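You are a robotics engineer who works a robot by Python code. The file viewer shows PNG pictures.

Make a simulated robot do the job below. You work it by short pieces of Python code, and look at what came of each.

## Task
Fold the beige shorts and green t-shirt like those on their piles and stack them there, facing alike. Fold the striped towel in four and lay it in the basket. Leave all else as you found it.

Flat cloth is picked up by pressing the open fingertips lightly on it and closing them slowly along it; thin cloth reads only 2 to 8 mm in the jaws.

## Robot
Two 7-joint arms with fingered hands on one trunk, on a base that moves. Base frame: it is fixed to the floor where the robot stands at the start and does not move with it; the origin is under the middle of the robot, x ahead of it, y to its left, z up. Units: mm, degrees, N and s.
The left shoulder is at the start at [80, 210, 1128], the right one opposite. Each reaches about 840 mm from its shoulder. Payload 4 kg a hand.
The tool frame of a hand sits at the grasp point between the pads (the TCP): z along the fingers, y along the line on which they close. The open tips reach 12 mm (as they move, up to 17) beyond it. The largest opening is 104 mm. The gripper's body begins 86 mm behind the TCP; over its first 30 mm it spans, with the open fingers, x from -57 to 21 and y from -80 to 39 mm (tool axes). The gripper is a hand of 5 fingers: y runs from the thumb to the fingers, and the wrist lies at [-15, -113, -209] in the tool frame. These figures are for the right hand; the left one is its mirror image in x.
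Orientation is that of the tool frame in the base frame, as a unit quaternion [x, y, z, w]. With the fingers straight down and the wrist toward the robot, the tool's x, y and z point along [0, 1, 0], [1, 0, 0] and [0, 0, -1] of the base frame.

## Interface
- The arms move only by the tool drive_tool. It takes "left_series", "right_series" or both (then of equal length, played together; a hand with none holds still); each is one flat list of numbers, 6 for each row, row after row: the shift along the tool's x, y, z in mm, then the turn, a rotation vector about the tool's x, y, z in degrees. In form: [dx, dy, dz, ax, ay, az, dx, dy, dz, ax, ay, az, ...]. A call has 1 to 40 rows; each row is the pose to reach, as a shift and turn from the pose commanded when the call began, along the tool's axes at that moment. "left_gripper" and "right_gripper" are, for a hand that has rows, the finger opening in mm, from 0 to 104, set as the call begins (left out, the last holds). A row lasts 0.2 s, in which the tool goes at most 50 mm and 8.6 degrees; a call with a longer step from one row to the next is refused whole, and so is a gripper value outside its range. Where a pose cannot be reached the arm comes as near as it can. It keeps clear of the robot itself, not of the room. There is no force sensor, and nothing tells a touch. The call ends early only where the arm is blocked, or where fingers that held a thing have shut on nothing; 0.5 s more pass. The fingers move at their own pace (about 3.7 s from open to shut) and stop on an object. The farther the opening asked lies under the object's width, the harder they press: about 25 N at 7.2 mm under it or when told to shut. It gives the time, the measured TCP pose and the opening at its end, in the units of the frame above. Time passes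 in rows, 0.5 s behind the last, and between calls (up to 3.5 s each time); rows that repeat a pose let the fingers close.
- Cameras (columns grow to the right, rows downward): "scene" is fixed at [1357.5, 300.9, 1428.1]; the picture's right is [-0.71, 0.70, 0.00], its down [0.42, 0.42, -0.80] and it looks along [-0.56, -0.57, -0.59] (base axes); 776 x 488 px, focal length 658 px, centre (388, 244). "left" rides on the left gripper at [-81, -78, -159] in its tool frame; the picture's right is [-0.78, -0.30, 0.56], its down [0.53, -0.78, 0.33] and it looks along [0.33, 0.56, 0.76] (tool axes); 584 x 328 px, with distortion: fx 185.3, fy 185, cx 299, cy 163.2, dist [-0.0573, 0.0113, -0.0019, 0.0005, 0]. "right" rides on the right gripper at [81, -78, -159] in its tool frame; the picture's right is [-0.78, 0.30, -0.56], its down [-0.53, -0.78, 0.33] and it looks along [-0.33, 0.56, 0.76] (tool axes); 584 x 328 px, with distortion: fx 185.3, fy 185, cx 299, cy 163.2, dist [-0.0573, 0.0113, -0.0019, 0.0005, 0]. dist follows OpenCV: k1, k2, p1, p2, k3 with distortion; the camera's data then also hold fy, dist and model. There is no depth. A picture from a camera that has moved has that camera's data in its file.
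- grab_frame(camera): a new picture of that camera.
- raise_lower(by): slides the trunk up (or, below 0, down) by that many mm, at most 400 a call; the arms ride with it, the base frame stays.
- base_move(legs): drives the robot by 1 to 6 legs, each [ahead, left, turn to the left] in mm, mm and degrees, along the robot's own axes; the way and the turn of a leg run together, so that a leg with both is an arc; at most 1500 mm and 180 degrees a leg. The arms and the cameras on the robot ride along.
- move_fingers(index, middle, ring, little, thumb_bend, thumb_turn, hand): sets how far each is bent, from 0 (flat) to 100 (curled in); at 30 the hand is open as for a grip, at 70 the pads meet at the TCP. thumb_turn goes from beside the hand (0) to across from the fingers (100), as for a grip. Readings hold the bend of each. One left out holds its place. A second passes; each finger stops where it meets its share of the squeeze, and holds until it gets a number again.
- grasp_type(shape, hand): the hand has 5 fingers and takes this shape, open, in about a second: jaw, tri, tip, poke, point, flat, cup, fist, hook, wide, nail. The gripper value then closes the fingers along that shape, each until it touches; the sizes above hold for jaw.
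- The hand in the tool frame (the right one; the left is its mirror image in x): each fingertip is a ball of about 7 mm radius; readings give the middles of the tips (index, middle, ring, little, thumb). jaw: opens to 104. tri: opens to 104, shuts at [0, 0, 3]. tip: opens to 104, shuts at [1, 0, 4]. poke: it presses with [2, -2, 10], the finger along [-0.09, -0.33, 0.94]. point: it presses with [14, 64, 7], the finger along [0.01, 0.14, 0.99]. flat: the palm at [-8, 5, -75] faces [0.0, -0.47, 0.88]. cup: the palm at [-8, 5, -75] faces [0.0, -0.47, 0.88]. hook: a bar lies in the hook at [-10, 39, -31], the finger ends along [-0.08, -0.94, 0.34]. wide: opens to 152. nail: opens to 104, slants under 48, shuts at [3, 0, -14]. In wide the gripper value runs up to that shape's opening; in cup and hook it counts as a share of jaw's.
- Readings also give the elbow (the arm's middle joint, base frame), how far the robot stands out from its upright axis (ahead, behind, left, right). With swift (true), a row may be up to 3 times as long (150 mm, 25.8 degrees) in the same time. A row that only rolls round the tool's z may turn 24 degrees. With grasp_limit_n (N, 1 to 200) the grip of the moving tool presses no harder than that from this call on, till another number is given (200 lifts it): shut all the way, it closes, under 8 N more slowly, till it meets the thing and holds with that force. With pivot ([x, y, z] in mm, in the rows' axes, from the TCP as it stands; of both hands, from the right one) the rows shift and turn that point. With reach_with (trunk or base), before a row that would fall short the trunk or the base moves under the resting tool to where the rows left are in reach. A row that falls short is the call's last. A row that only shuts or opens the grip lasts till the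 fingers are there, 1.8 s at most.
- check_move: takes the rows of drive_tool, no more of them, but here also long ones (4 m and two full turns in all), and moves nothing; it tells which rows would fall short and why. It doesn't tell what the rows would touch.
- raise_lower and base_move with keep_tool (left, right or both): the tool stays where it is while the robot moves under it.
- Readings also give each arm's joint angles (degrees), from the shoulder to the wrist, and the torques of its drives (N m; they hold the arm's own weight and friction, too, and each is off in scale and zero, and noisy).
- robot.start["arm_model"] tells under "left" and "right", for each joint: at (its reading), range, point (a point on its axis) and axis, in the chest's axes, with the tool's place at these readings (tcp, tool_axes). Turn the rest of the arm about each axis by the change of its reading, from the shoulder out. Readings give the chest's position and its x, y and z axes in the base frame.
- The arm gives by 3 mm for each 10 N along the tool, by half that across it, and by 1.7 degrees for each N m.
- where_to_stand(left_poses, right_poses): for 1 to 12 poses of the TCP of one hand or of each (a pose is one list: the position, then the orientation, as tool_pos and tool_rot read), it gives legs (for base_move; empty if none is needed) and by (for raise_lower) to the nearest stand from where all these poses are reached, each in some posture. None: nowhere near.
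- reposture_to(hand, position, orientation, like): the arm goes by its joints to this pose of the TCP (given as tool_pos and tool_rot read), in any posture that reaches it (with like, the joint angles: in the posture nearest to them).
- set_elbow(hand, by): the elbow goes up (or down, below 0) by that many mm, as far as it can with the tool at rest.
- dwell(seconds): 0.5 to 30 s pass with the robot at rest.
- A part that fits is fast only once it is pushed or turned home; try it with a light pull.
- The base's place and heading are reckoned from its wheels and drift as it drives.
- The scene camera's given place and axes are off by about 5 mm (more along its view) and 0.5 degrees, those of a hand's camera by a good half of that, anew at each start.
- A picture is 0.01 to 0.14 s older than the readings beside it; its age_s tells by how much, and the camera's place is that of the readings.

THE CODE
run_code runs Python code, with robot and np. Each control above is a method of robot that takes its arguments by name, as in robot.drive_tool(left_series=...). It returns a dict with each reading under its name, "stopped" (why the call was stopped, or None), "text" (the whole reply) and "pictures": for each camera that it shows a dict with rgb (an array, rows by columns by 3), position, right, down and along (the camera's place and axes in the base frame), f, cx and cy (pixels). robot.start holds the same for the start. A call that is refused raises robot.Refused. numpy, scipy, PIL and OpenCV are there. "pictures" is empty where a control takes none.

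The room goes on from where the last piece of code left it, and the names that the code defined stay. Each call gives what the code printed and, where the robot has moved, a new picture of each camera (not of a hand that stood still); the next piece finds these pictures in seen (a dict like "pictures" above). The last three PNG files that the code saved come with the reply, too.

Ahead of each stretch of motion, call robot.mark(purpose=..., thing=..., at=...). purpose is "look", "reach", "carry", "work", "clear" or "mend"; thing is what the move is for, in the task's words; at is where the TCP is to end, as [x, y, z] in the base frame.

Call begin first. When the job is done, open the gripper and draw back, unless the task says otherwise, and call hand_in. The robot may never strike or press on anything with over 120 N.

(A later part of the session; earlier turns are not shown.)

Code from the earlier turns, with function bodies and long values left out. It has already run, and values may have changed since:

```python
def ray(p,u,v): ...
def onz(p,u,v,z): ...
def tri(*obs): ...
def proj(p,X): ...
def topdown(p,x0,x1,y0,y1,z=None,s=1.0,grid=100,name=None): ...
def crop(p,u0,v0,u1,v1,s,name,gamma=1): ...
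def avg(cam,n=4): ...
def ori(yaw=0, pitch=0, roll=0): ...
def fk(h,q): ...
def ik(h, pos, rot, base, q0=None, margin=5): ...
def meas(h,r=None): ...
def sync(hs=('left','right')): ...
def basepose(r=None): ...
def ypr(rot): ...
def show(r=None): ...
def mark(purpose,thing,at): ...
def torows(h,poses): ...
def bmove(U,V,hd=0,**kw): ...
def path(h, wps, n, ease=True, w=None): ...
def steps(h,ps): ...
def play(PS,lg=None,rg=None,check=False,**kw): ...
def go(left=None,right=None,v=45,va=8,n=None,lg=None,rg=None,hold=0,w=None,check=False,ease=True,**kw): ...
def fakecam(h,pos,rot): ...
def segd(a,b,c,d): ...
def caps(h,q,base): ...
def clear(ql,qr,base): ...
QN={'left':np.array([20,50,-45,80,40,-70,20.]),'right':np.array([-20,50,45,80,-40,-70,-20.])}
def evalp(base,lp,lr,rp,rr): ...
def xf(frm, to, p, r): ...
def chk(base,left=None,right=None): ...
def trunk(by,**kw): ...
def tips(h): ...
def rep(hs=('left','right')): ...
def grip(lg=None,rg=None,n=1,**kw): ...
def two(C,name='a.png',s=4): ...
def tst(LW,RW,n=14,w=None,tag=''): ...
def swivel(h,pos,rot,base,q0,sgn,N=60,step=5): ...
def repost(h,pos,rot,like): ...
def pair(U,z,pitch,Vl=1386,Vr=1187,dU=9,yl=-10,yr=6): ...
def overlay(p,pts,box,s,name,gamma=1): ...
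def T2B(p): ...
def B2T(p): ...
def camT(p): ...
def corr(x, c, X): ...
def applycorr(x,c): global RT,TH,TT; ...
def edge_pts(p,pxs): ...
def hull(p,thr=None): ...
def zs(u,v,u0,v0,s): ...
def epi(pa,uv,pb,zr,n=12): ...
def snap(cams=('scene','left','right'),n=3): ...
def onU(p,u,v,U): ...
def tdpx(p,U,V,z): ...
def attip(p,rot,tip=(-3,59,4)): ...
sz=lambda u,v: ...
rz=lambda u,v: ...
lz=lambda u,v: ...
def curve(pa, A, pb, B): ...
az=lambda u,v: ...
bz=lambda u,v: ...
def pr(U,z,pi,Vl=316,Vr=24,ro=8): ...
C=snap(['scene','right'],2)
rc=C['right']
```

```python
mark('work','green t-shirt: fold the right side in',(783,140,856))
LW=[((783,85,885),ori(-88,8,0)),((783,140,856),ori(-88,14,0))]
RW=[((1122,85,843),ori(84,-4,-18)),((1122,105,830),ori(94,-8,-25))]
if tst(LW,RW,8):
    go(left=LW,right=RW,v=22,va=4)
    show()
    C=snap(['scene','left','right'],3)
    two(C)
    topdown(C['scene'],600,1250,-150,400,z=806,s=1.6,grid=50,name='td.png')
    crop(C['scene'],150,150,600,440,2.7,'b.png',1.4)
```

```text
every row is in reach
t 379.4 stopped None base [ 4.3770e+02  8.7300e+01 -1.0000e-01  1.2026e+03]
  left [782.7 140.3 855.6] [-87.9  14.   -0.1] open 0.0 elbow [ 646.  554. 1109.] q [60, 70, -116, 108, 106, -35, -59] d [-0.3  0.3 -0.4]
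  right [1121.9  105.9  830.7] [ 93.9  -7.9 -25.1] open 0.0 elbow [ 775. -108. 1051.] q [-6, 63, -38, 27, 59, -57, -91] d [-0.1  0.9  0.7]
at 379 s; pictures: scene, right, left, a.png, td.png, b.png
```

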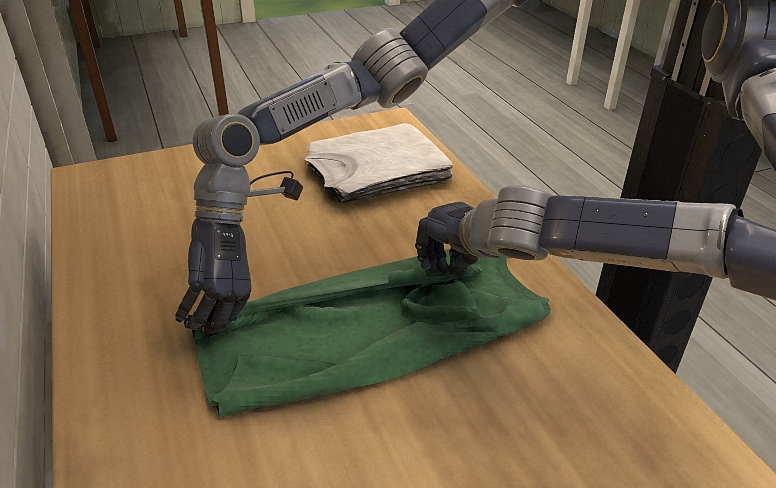

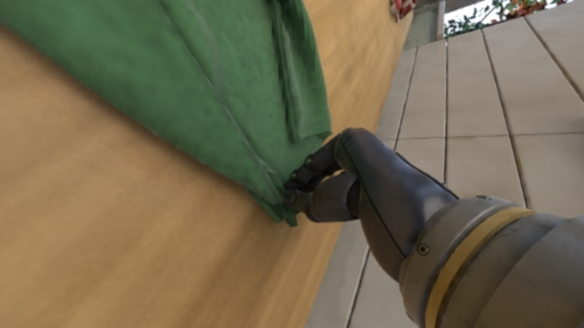

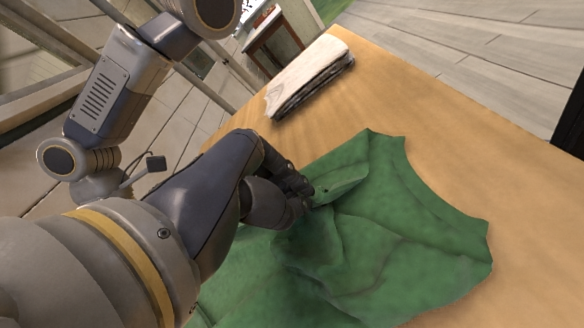

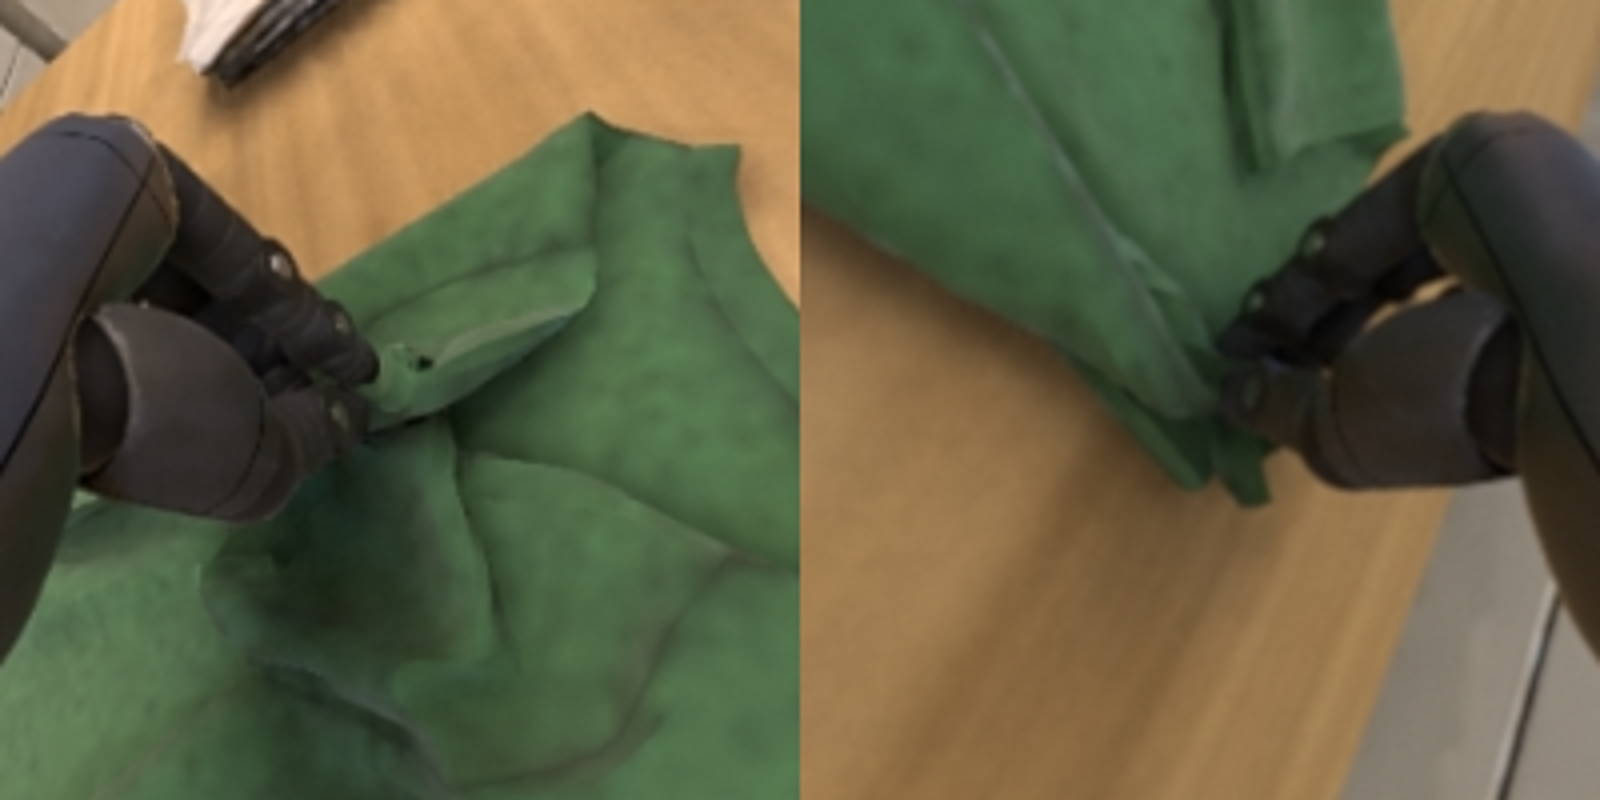

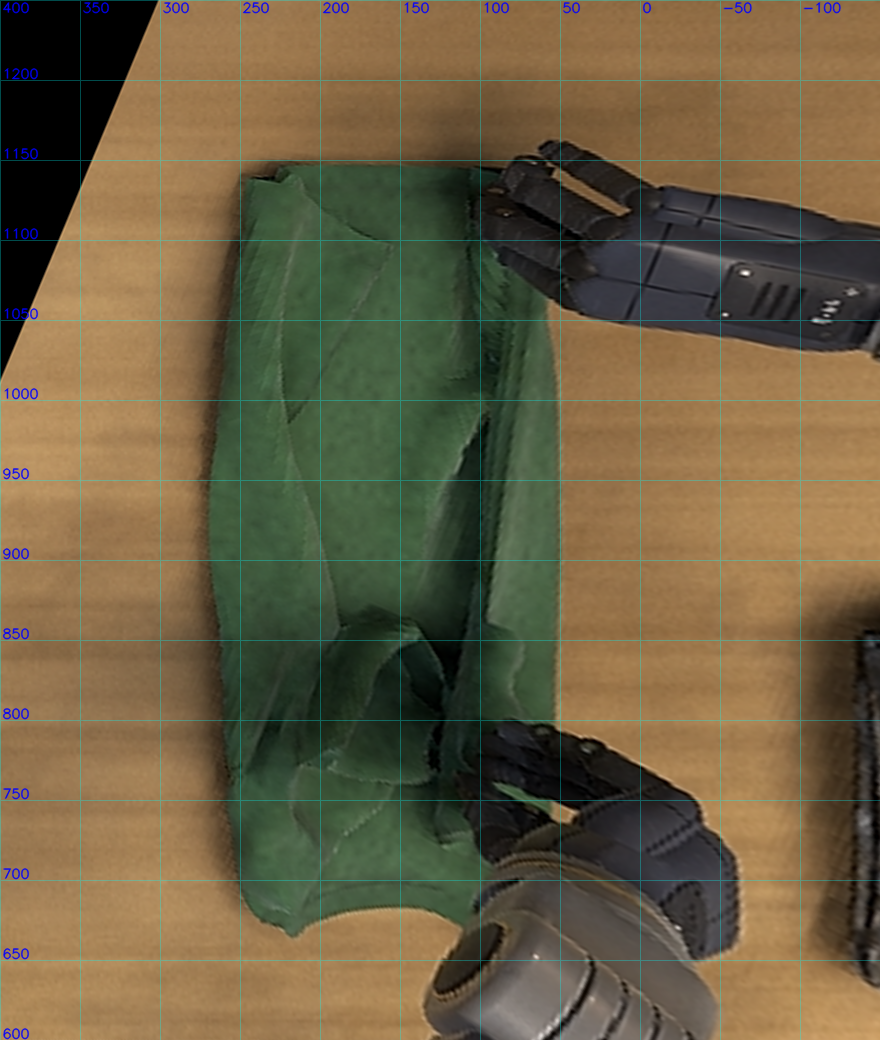

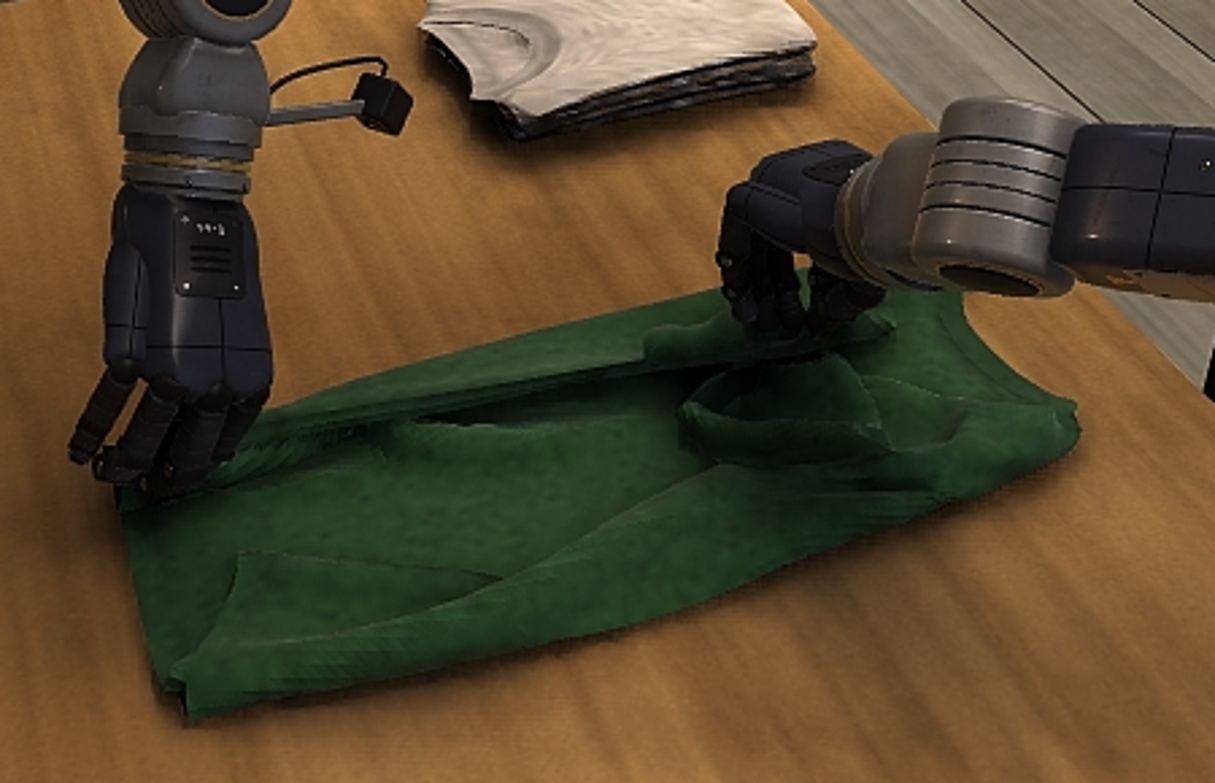

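```python
rc=C['right'];lc=C['left'];sc=C['scene']
for uv in [(0,24),(60,72),(130,120),(200,163),(240,186),(275,222),(297,226),(331,133),(300,141)]:
    print('R',uv,onz(rc,*uv,806).round(0),onz(rc,*uv,812).round(0))
for uv in [(367,128),(300,169),(405,136),(488,221),(493,264),(368,176)]:
    print('L',uv,onz(lc,*uv,806).round(0),onz(lc,*uv,815).round(0))
crop(rc,200,100,360,250,7,'r.png',1.2)
crop(lc,180,100,500,328,4,'l.png',1.0)
```

```text
R (0, 24) [935.  60. 806.] [938.  59. 812.]
R (60, 72) [955.  59. 806.] [956.  58. 812.]
R (130, 120) [987.  64. 806.] [987.  62. 812.]
R (200, 163) [1035.   73.  806.] [1033.   72.  812.]
R (240, 186) [1076.   82.  806.] [1072.   80.  812.]
R (275, 222) [1139.   80.  806.] [1133.   78.  812.]
R (297, 226) [1179.   96.  806.] [1171.   93.  812.]
R (331, 133) [1151.  246.  806.] [1144.  237.  812.]
R (300, 141) [1106.  177.  806.] [1101.  171.  812.]
L (367, 128) [690.  50. 806.] [691.  60. 815.]
L (300, 169) [808.  48. 806.] [802.  58. 815.]
L (405, 136) [661.  97. 806.] [663. 104. 815.]
L (488, 221) [657. 207. 806.] [659. 209. 815.]
L (493, 264) [672. 232. 806.] [673. 233. 815.]
L (368, 176) [719. 121. 806.] [718. 127. 815.]
at 379 s; pictures: r.png, l.png
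```

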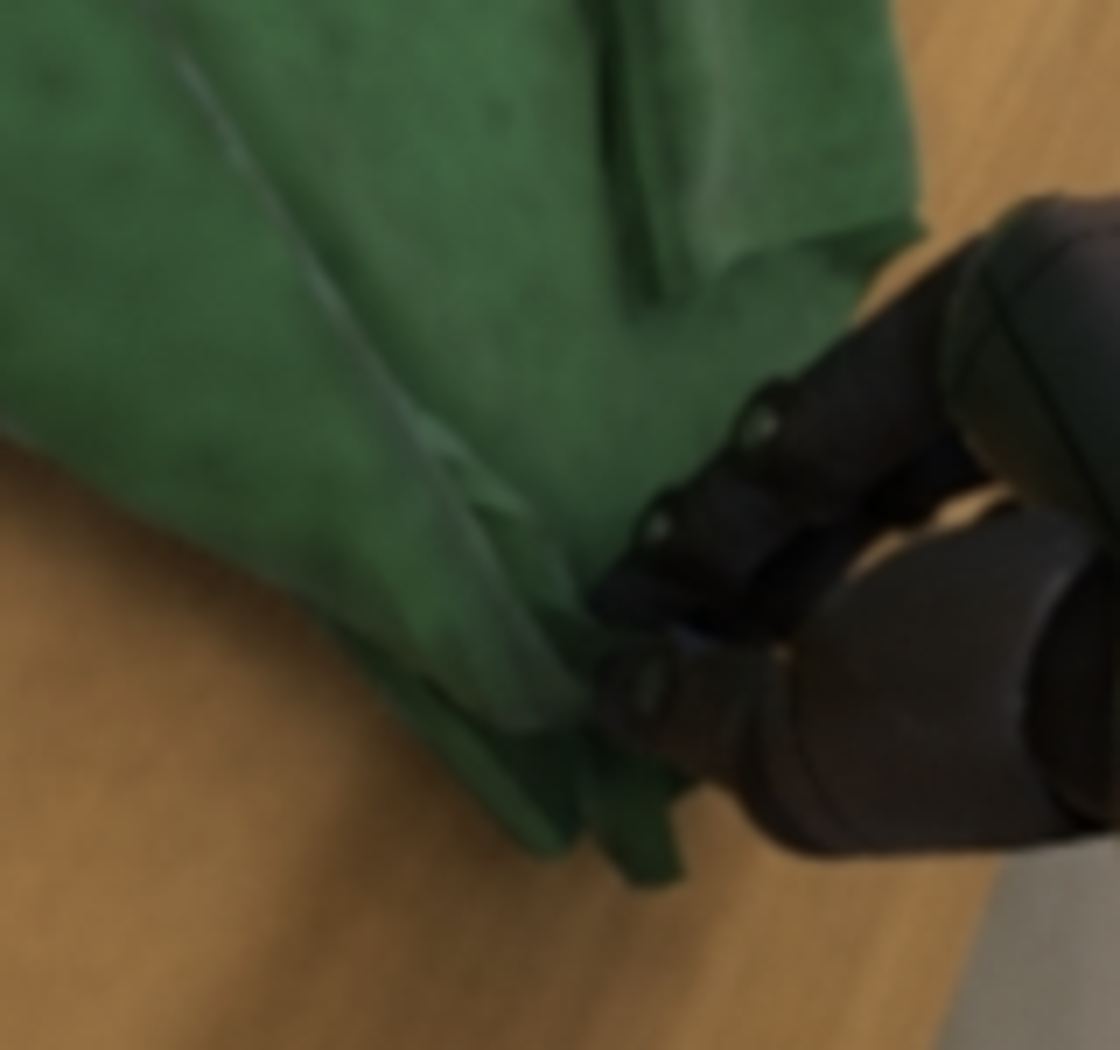

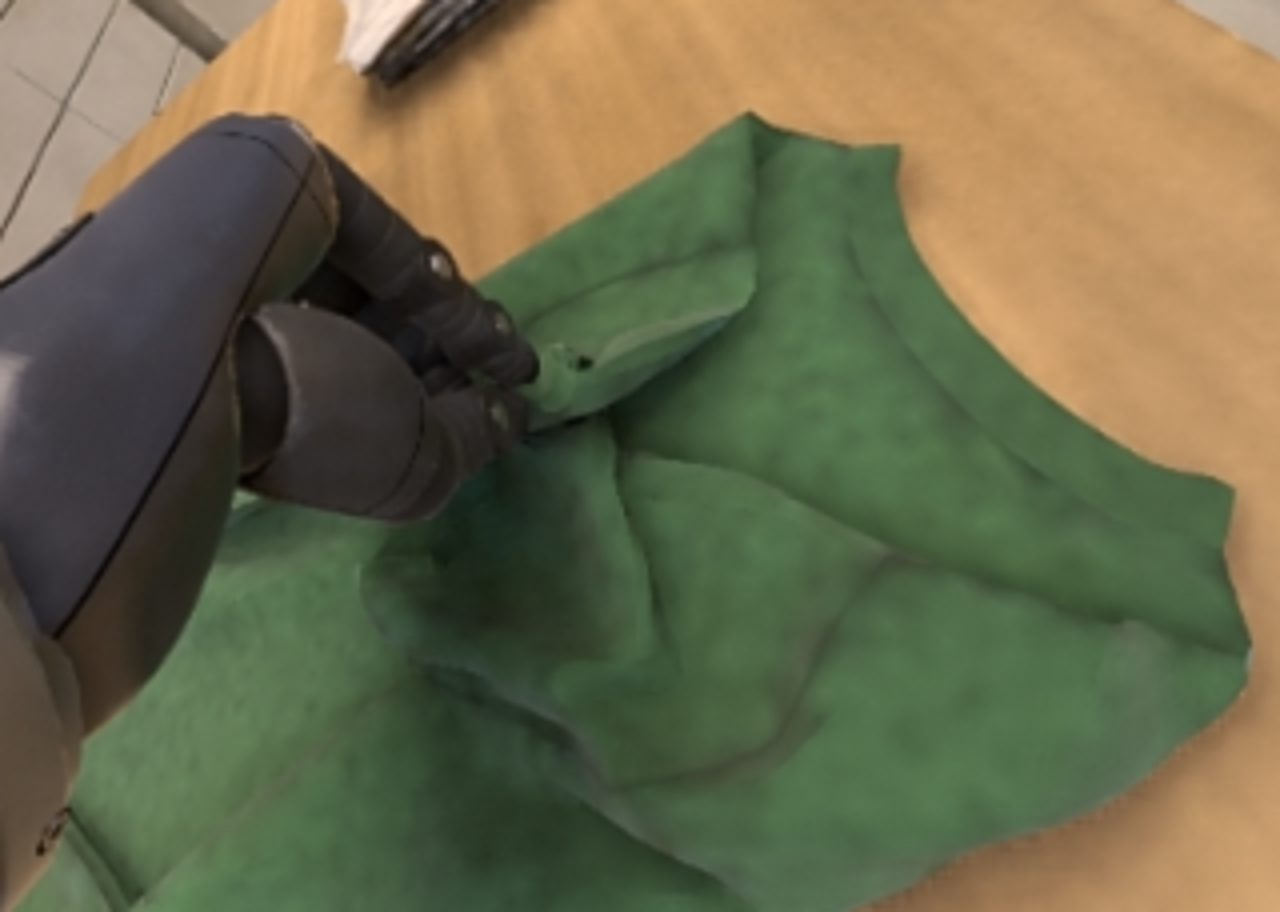

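```python
mark('work','green t-shirt: lay the right side down',(783,168,837))
LW=[((783,168,837),ori(-88,24,0))]
RW=[((1123,108,826),ori(94,-10,-25))]
if tst(LW,RW,4):
    go(left=LW,right=RW,v=14,va=4)
    mark('clear','green t-shirt: let go of the right side',(783,168,837))
    grip(24,26,n=2)
    show()
    C=snap(['scene','left','right'],3)
    crop(C['right'],200,100,360,250,7,'r.png',1.2)
    crop(C['left'],180,100,500,328,4,'l.png',1.0)
    crop(C['scene'],150,200,600,440,2.7,'b.png',1.4)
```

```text
every row is in reach
t 381.9 stopped None base [ 4.3770e+02  8.7300e+01 -1.0000e-01  1.2026e+03]
  left [782.6 168.9 837.3] [-87.8  24.   -0.1] open 25.5 elbow [ 570.  554. 1051.] q [74, 58, -116, 100, 117, -47, -84] d [-0.4  0.9  0.3]
  right [1123.   109.1  826.7] [ 93.8 -10.1 -25.1] open 26.0 elbow [ 778. -101. 1056.] q [-7, 64, -39, 25, 58, -56, -90] d [0.  1.1 0.7]
at 382 s; pictures: scene, right, left, r.png, l.png, b.png
```

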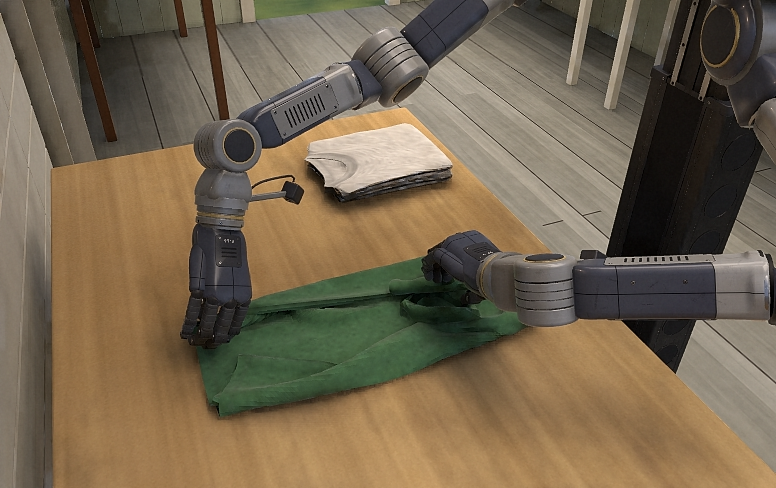

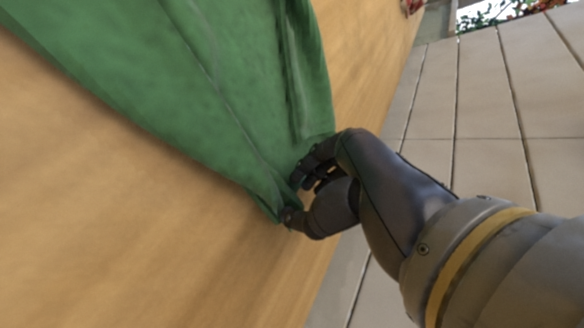

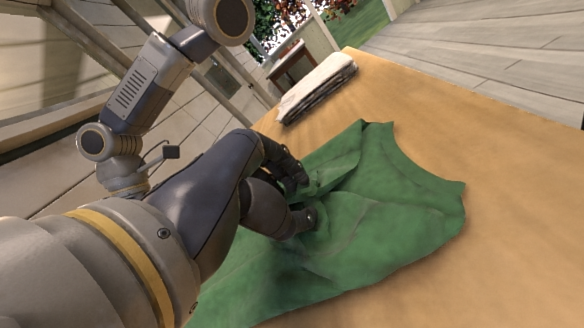

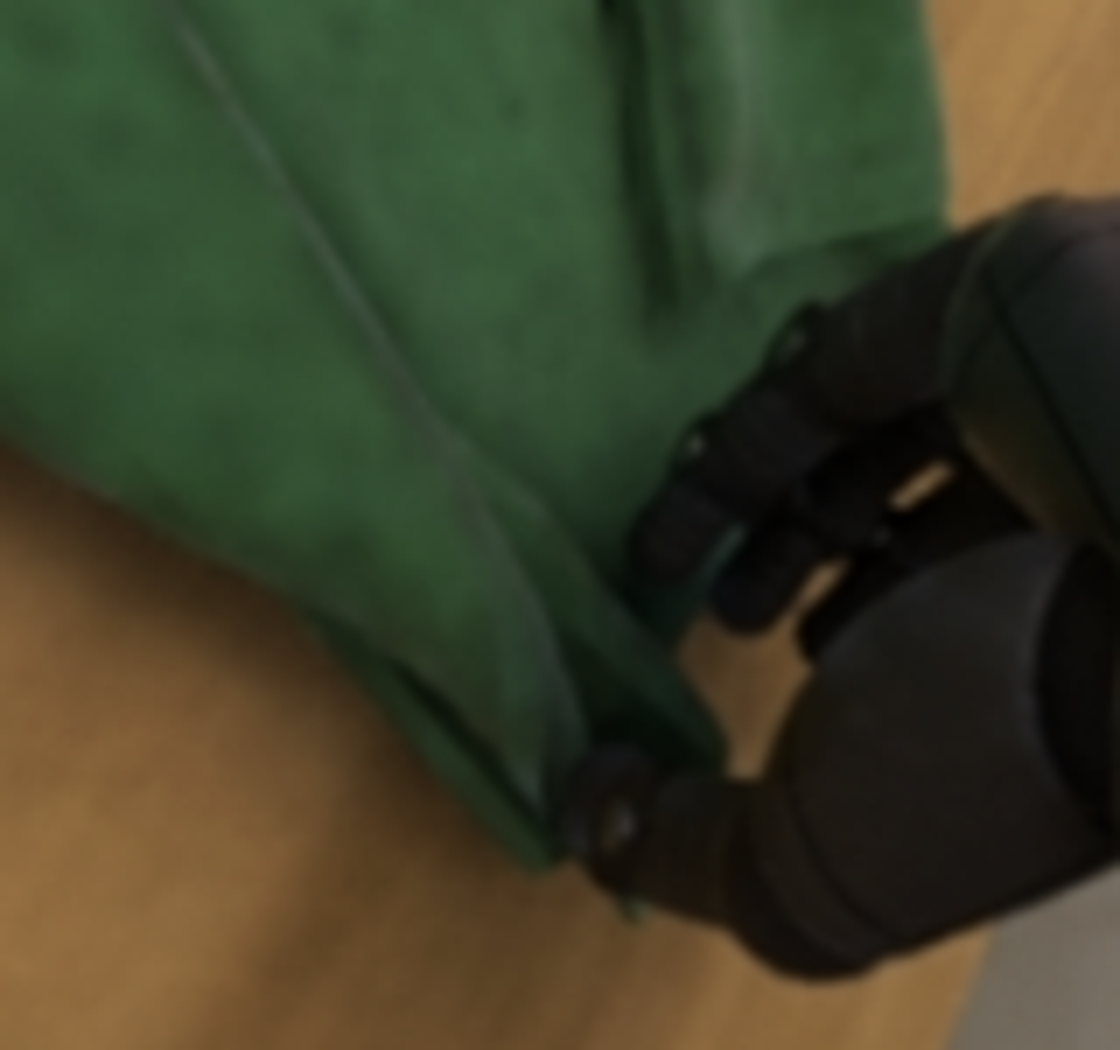

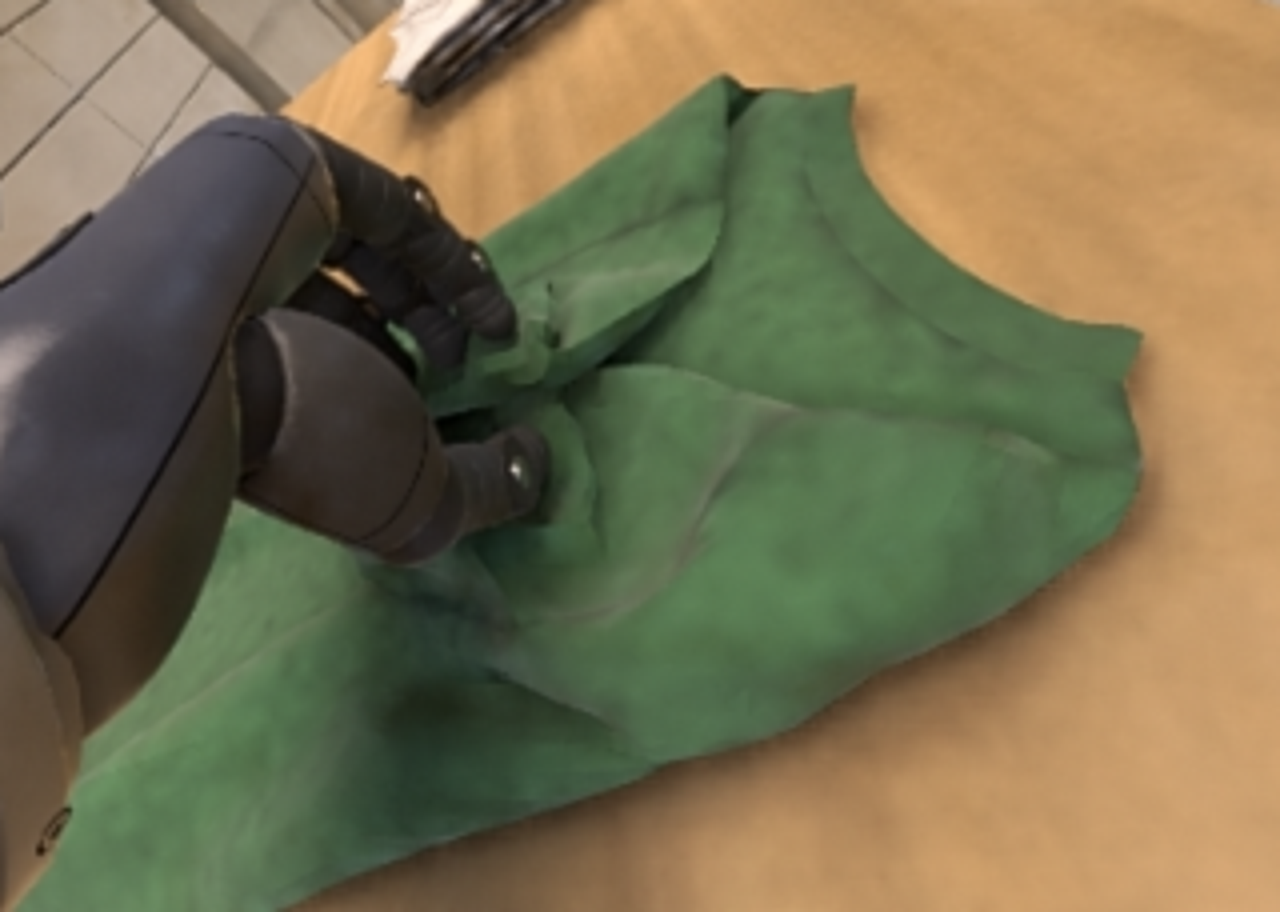

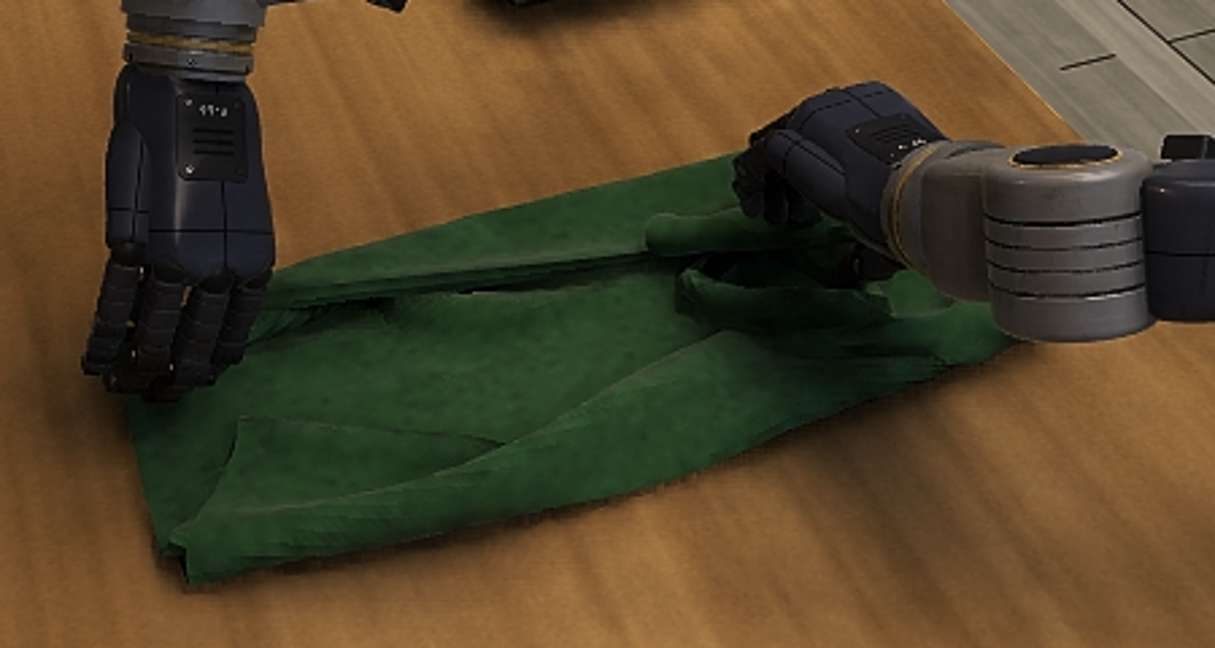

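```python
mark('clear','green t-shirt: hands off the folded sides',(1100,60,910))
LW=[((783,185,865),ori(-86,20,0)),((830,205,915),ori(-70,10,0)),((930,215,945),ori(-45,5,0))]
RW=[((1122,112,850),ori(92,-8,-24)),((1112,85,895),ori(72,-2,-14)),((1095,20,925),ori(45,0,-3))]
if tst(LW,RW,10):
    go(left=LW,right=RW,v=40,lg=36,rg=36)
    show()
    C=snap(['scene','left','right'],3)
    topdown(C['scene'],600,1250,-150,400,z=808,s=1.6,grid=50,name='td.png')
    crop(C['right'],0,0,584,328,2,'r.png')
    crop(C['left'],0,0,584,328,2,'l.png')
```

```text
every row is in reach
t 384.9 stopped None base [ 4.3770e+02  8.7300e+01 -1.0000e-01  1.2024e+03]
  left [930.  215.2 944.7] [-45.2   5.1  -0.1] open 36.4 elbow [ 680.  547. 1253.] q [53, 98, -110, 105, 86, -27, 10] d [-0.   0.2 -0.3]
  right [1095.1   21.1  925.2] [45.1 -0.3 -3. ] open 34.7 elbow [ 757. -173. 1030.] q [9, 58, -35, 58, 43, -73, -25] d [0.1 1.1 0.2]
at 385 s; pictures: scene, right, left, td.png, r.png, l.png
```

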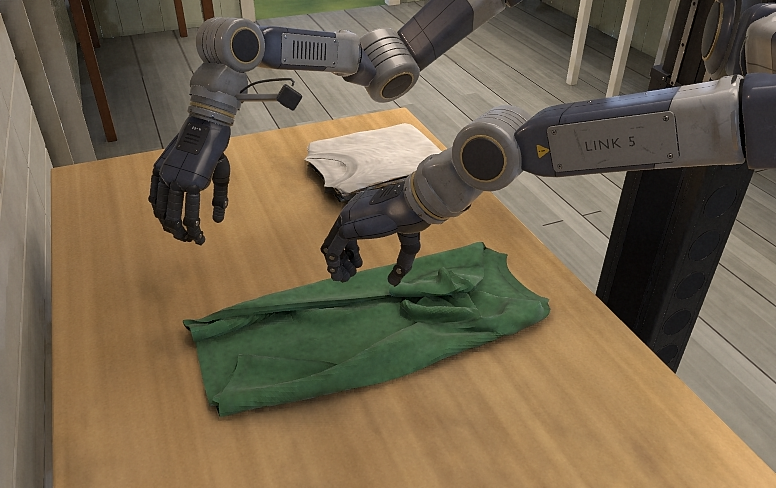

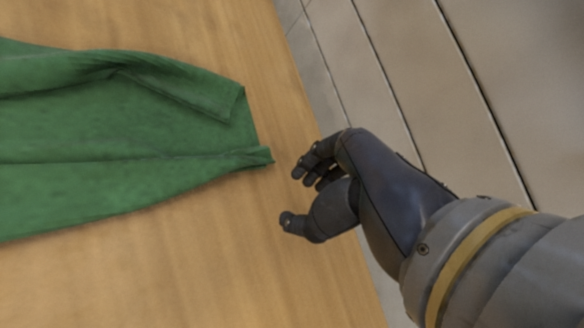

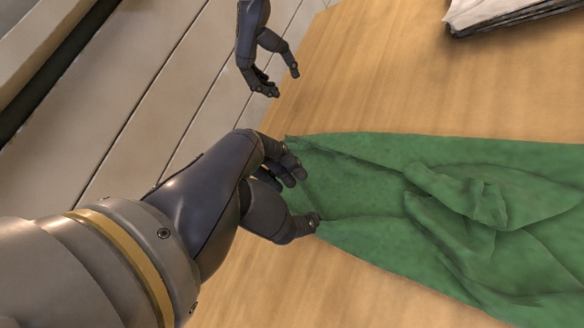

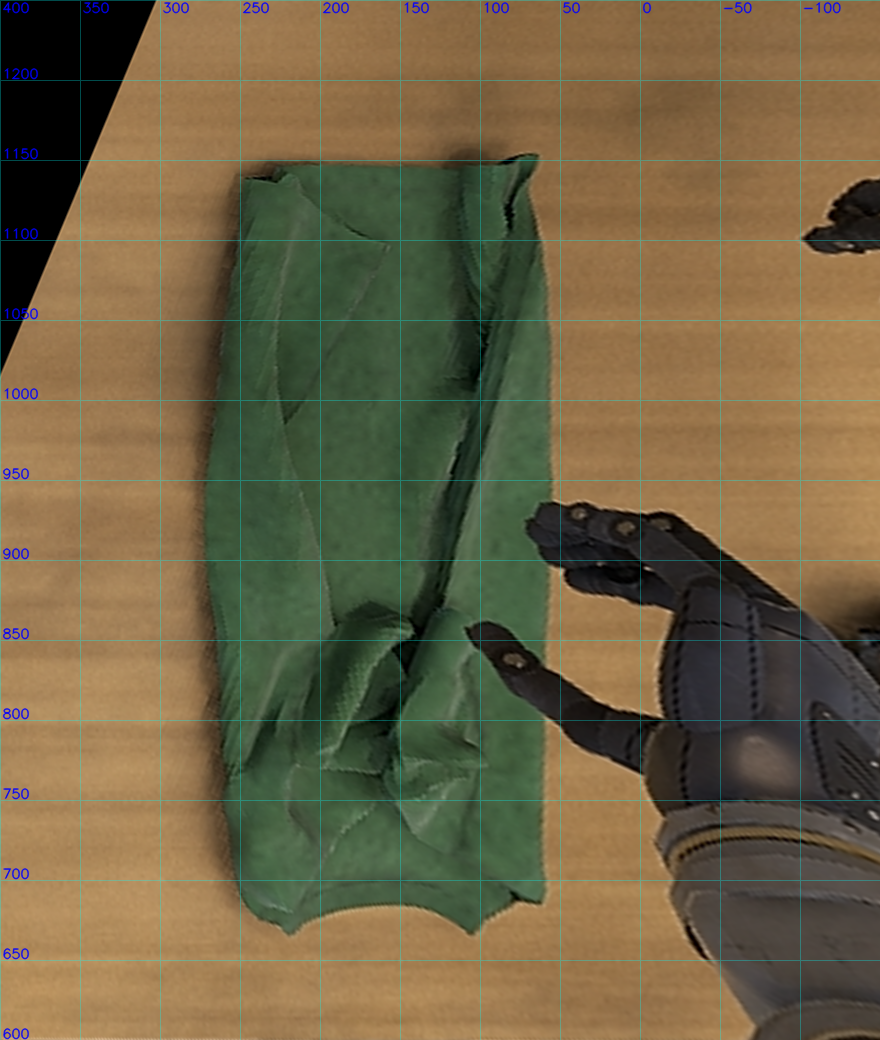

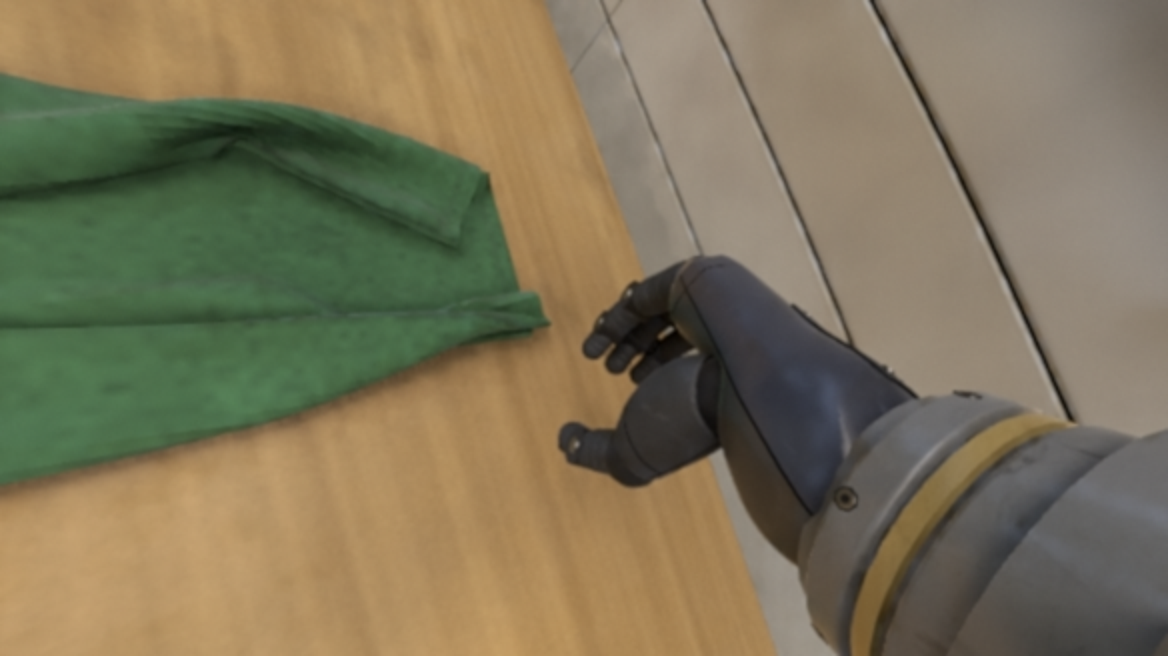

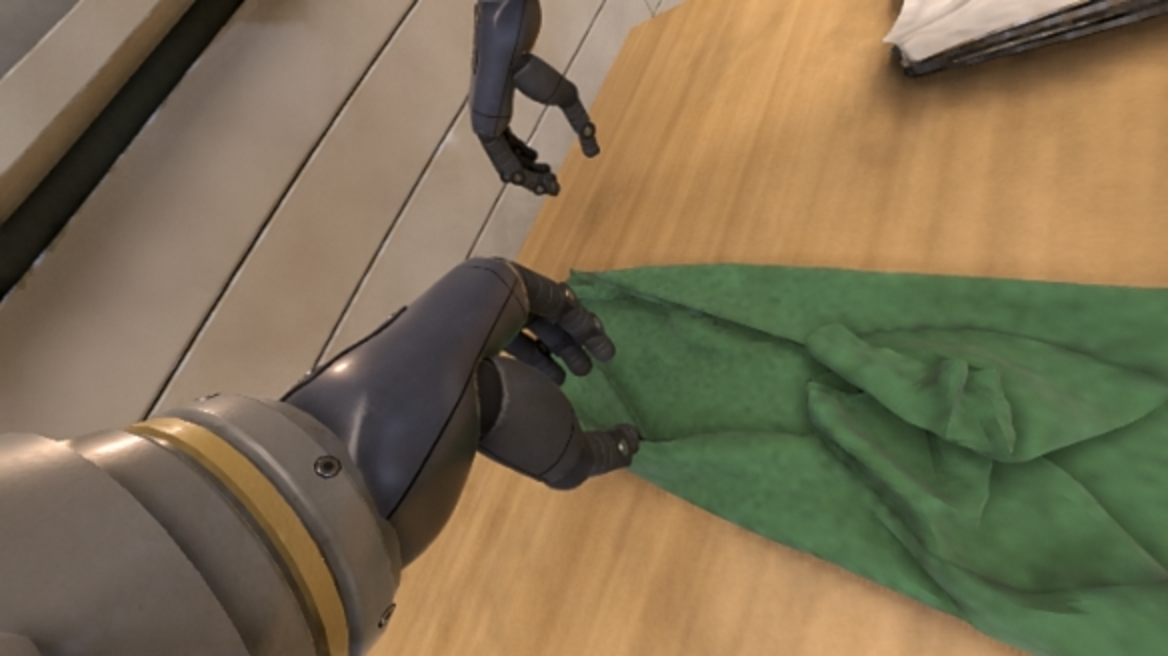

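```python
for psi in [32,38,44]:
    chk((425,160,0,1202),left=[((1122,221,812),ori(-psi,-2,0)),((1010,222,930),ori(-psi,5,0))],right=[((1122,102,812),ori(psi,-2,0)),((1010,101,930),ori(psi,5,0))])
    for bu in [425,330,280]:
        chk((bu,160,0,1202),left=[((860,224,935),ori(-psi,10,0)),((722,225,840),ori(-psi,20,0)),((680,225,845),ori(-psi,20,0))],right=[((860,100,935),ori(psi,10,0)),((722,100,840),ori(psi,20,0)),((680,100,845),ori(psi,20,0))])
sc=C['scene'];lc=C['left'];rc=C['right']
print(tri((sc,183,321),(rc,275,162)))
print(tri((sc,219,416),(rc,244,87)))
print(tri((sc,237,355),(rc,229,123)))
```

```text
(425, 160, 0, 1202) | every row is in reach
(425, 160, 0, 1202) | every row is in reach
(330, 160, 0, 1202) | every row is in reach
(280, 160, 0, 1202) | every row is in reach
(425, 160, 0, 1202) | every row is in reach
(425, 160, 0, 1202) | every row is in reach
(330, 160, 0, 1202) | every row is in reach
(280, 160, 0, 1202) | every row is in reach
(425, 160, 0, 1202) | every row is in reach
(425, 160, 0, 1202) | every row is in reach
(330, 160, 0, 1202) | every row is in reach
(280, 160, 0, 1202) | every row is in reach
(array([1152.97710169,   84.68974052,  824.06659411]), [0.06167729460919137, 0.061677294609446084])
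(array([1143.47049531,  242.32037861,  806.22555381]), [5.293975352536838, 5.2939753525366635])
(array([1098.37271455,  163.85181714,  813.60362706]), [0.5753948323163565, 0.5753948323161322])
at 385 s; pictures: scene
```

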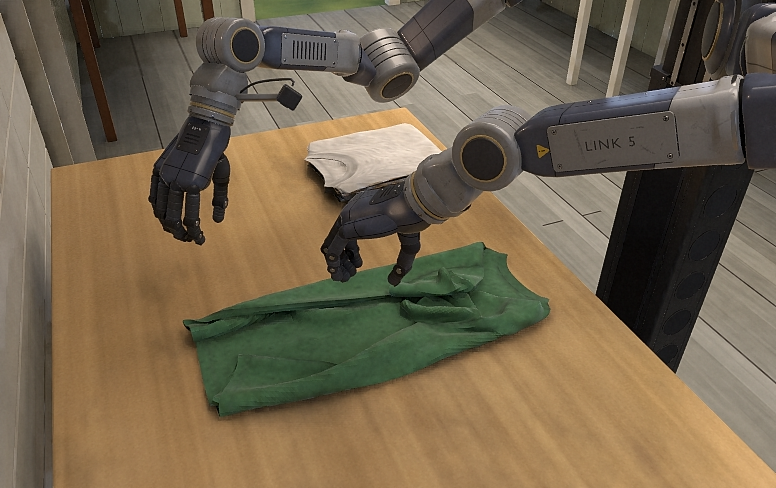

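```python
psi=34
LW=[((1050,228,915),ori(-38,2,0)),((1122,221,850),ori(-psi,-2,0)),((1122,221,812),ori(-psi,-2,0)),((1080,222,880),ori(-psi,0,0)),((980,222,935),ori(-psi,5,0)),((860,224,925),ori(-psi,10,0)),((722,225,840),ori(-psi,15,0)),((670,225,840),ori(-psi,15,0))]
RW=[((1110,70,900),ori(40,0,0)),((1122,102,850),ori(psi,-2,0)),((1122,102,812),ori(psi,-2,0)),((1080,102,880),ori(psi,0,0)),((980,101,935),ori(psi,5,0)),((860,100,925),ori(psi,10,0)),((722,100,840),ori(psi,15,0)),((670,100,840),ori(psi,15,0))]
print(tst(LW,RW,30))
print(QN)
```

```text
every row is in reach
True
{'left': array([ 20.,  50., -45.,  80.,  40., -70.,  20.]), 'right': array([ 20.,  50., -45.,  80.,  40., -70.,  20.])}
at 385 s; pictures: scene
```

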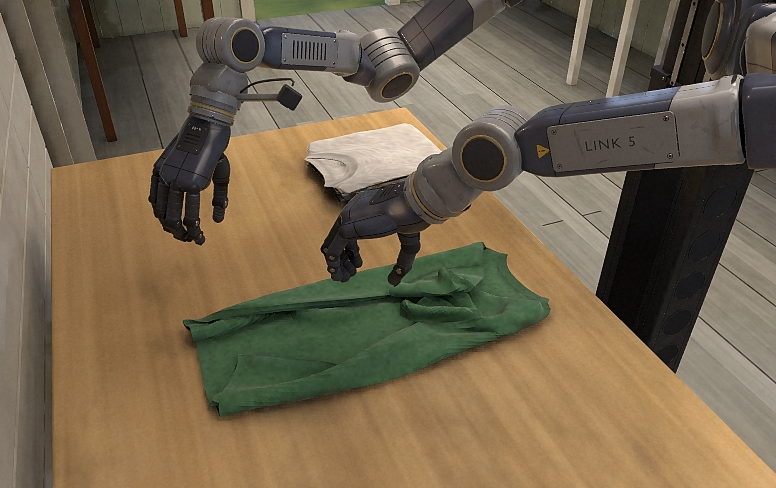

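```python
mark('reach','green t-shirt: hem corners',(1122,221,850))
go(left=LW[:2],right=RW[:2],v=45,lg=40,rg=40)
show()
C=snap(['scene','left','right'],3)
two(C)
lc=C['left'];rc=C['right']
print(tips('left').round(0));print(tips('right').round(0))
topdown(lc,980,1220,30,300,z=806,s=3,grid=20,name='l.png')
topdown(rc,980,1220,30,300,z=806,s=3,grid=20,name='r.png')
```

```text
t 386.7 stopped None base [ 4.3770e+02  8.7300e+01 -1.0000e-01  1.2034e+03]
  left [1121.5  221.5  849.5] [-34.2  -2.   -0.3] open 39.8 elbow [ 786.  427. 1155.] q [22, 80, -104, 45, 103, -38, -16] d [-0.5  0.5 -0.5]
  right [1121.6  103.1  850.2] [34.1 -2.1 -0.2] open 39.2 elbow [ 773. -108. 1048.] q [-6, 62, -38, 34, 38, -56, -10] d [-0.4  1.1  0.2]
[[1140.  202.  844.]
 [1150.  215.  844.]
 [1160.  229.  848.]
 [1169.  239.  860.]
 [1098.  237.  847.]]
[[1141.  124.  846.]
 [1150.  109.  844.]
 [1160.   96.  849.]
 [1170.   84.  861.]
 [1098.   87.  848.]]
at 387 s; pictures: scene, right, left, a.png, l.png, r.png
```

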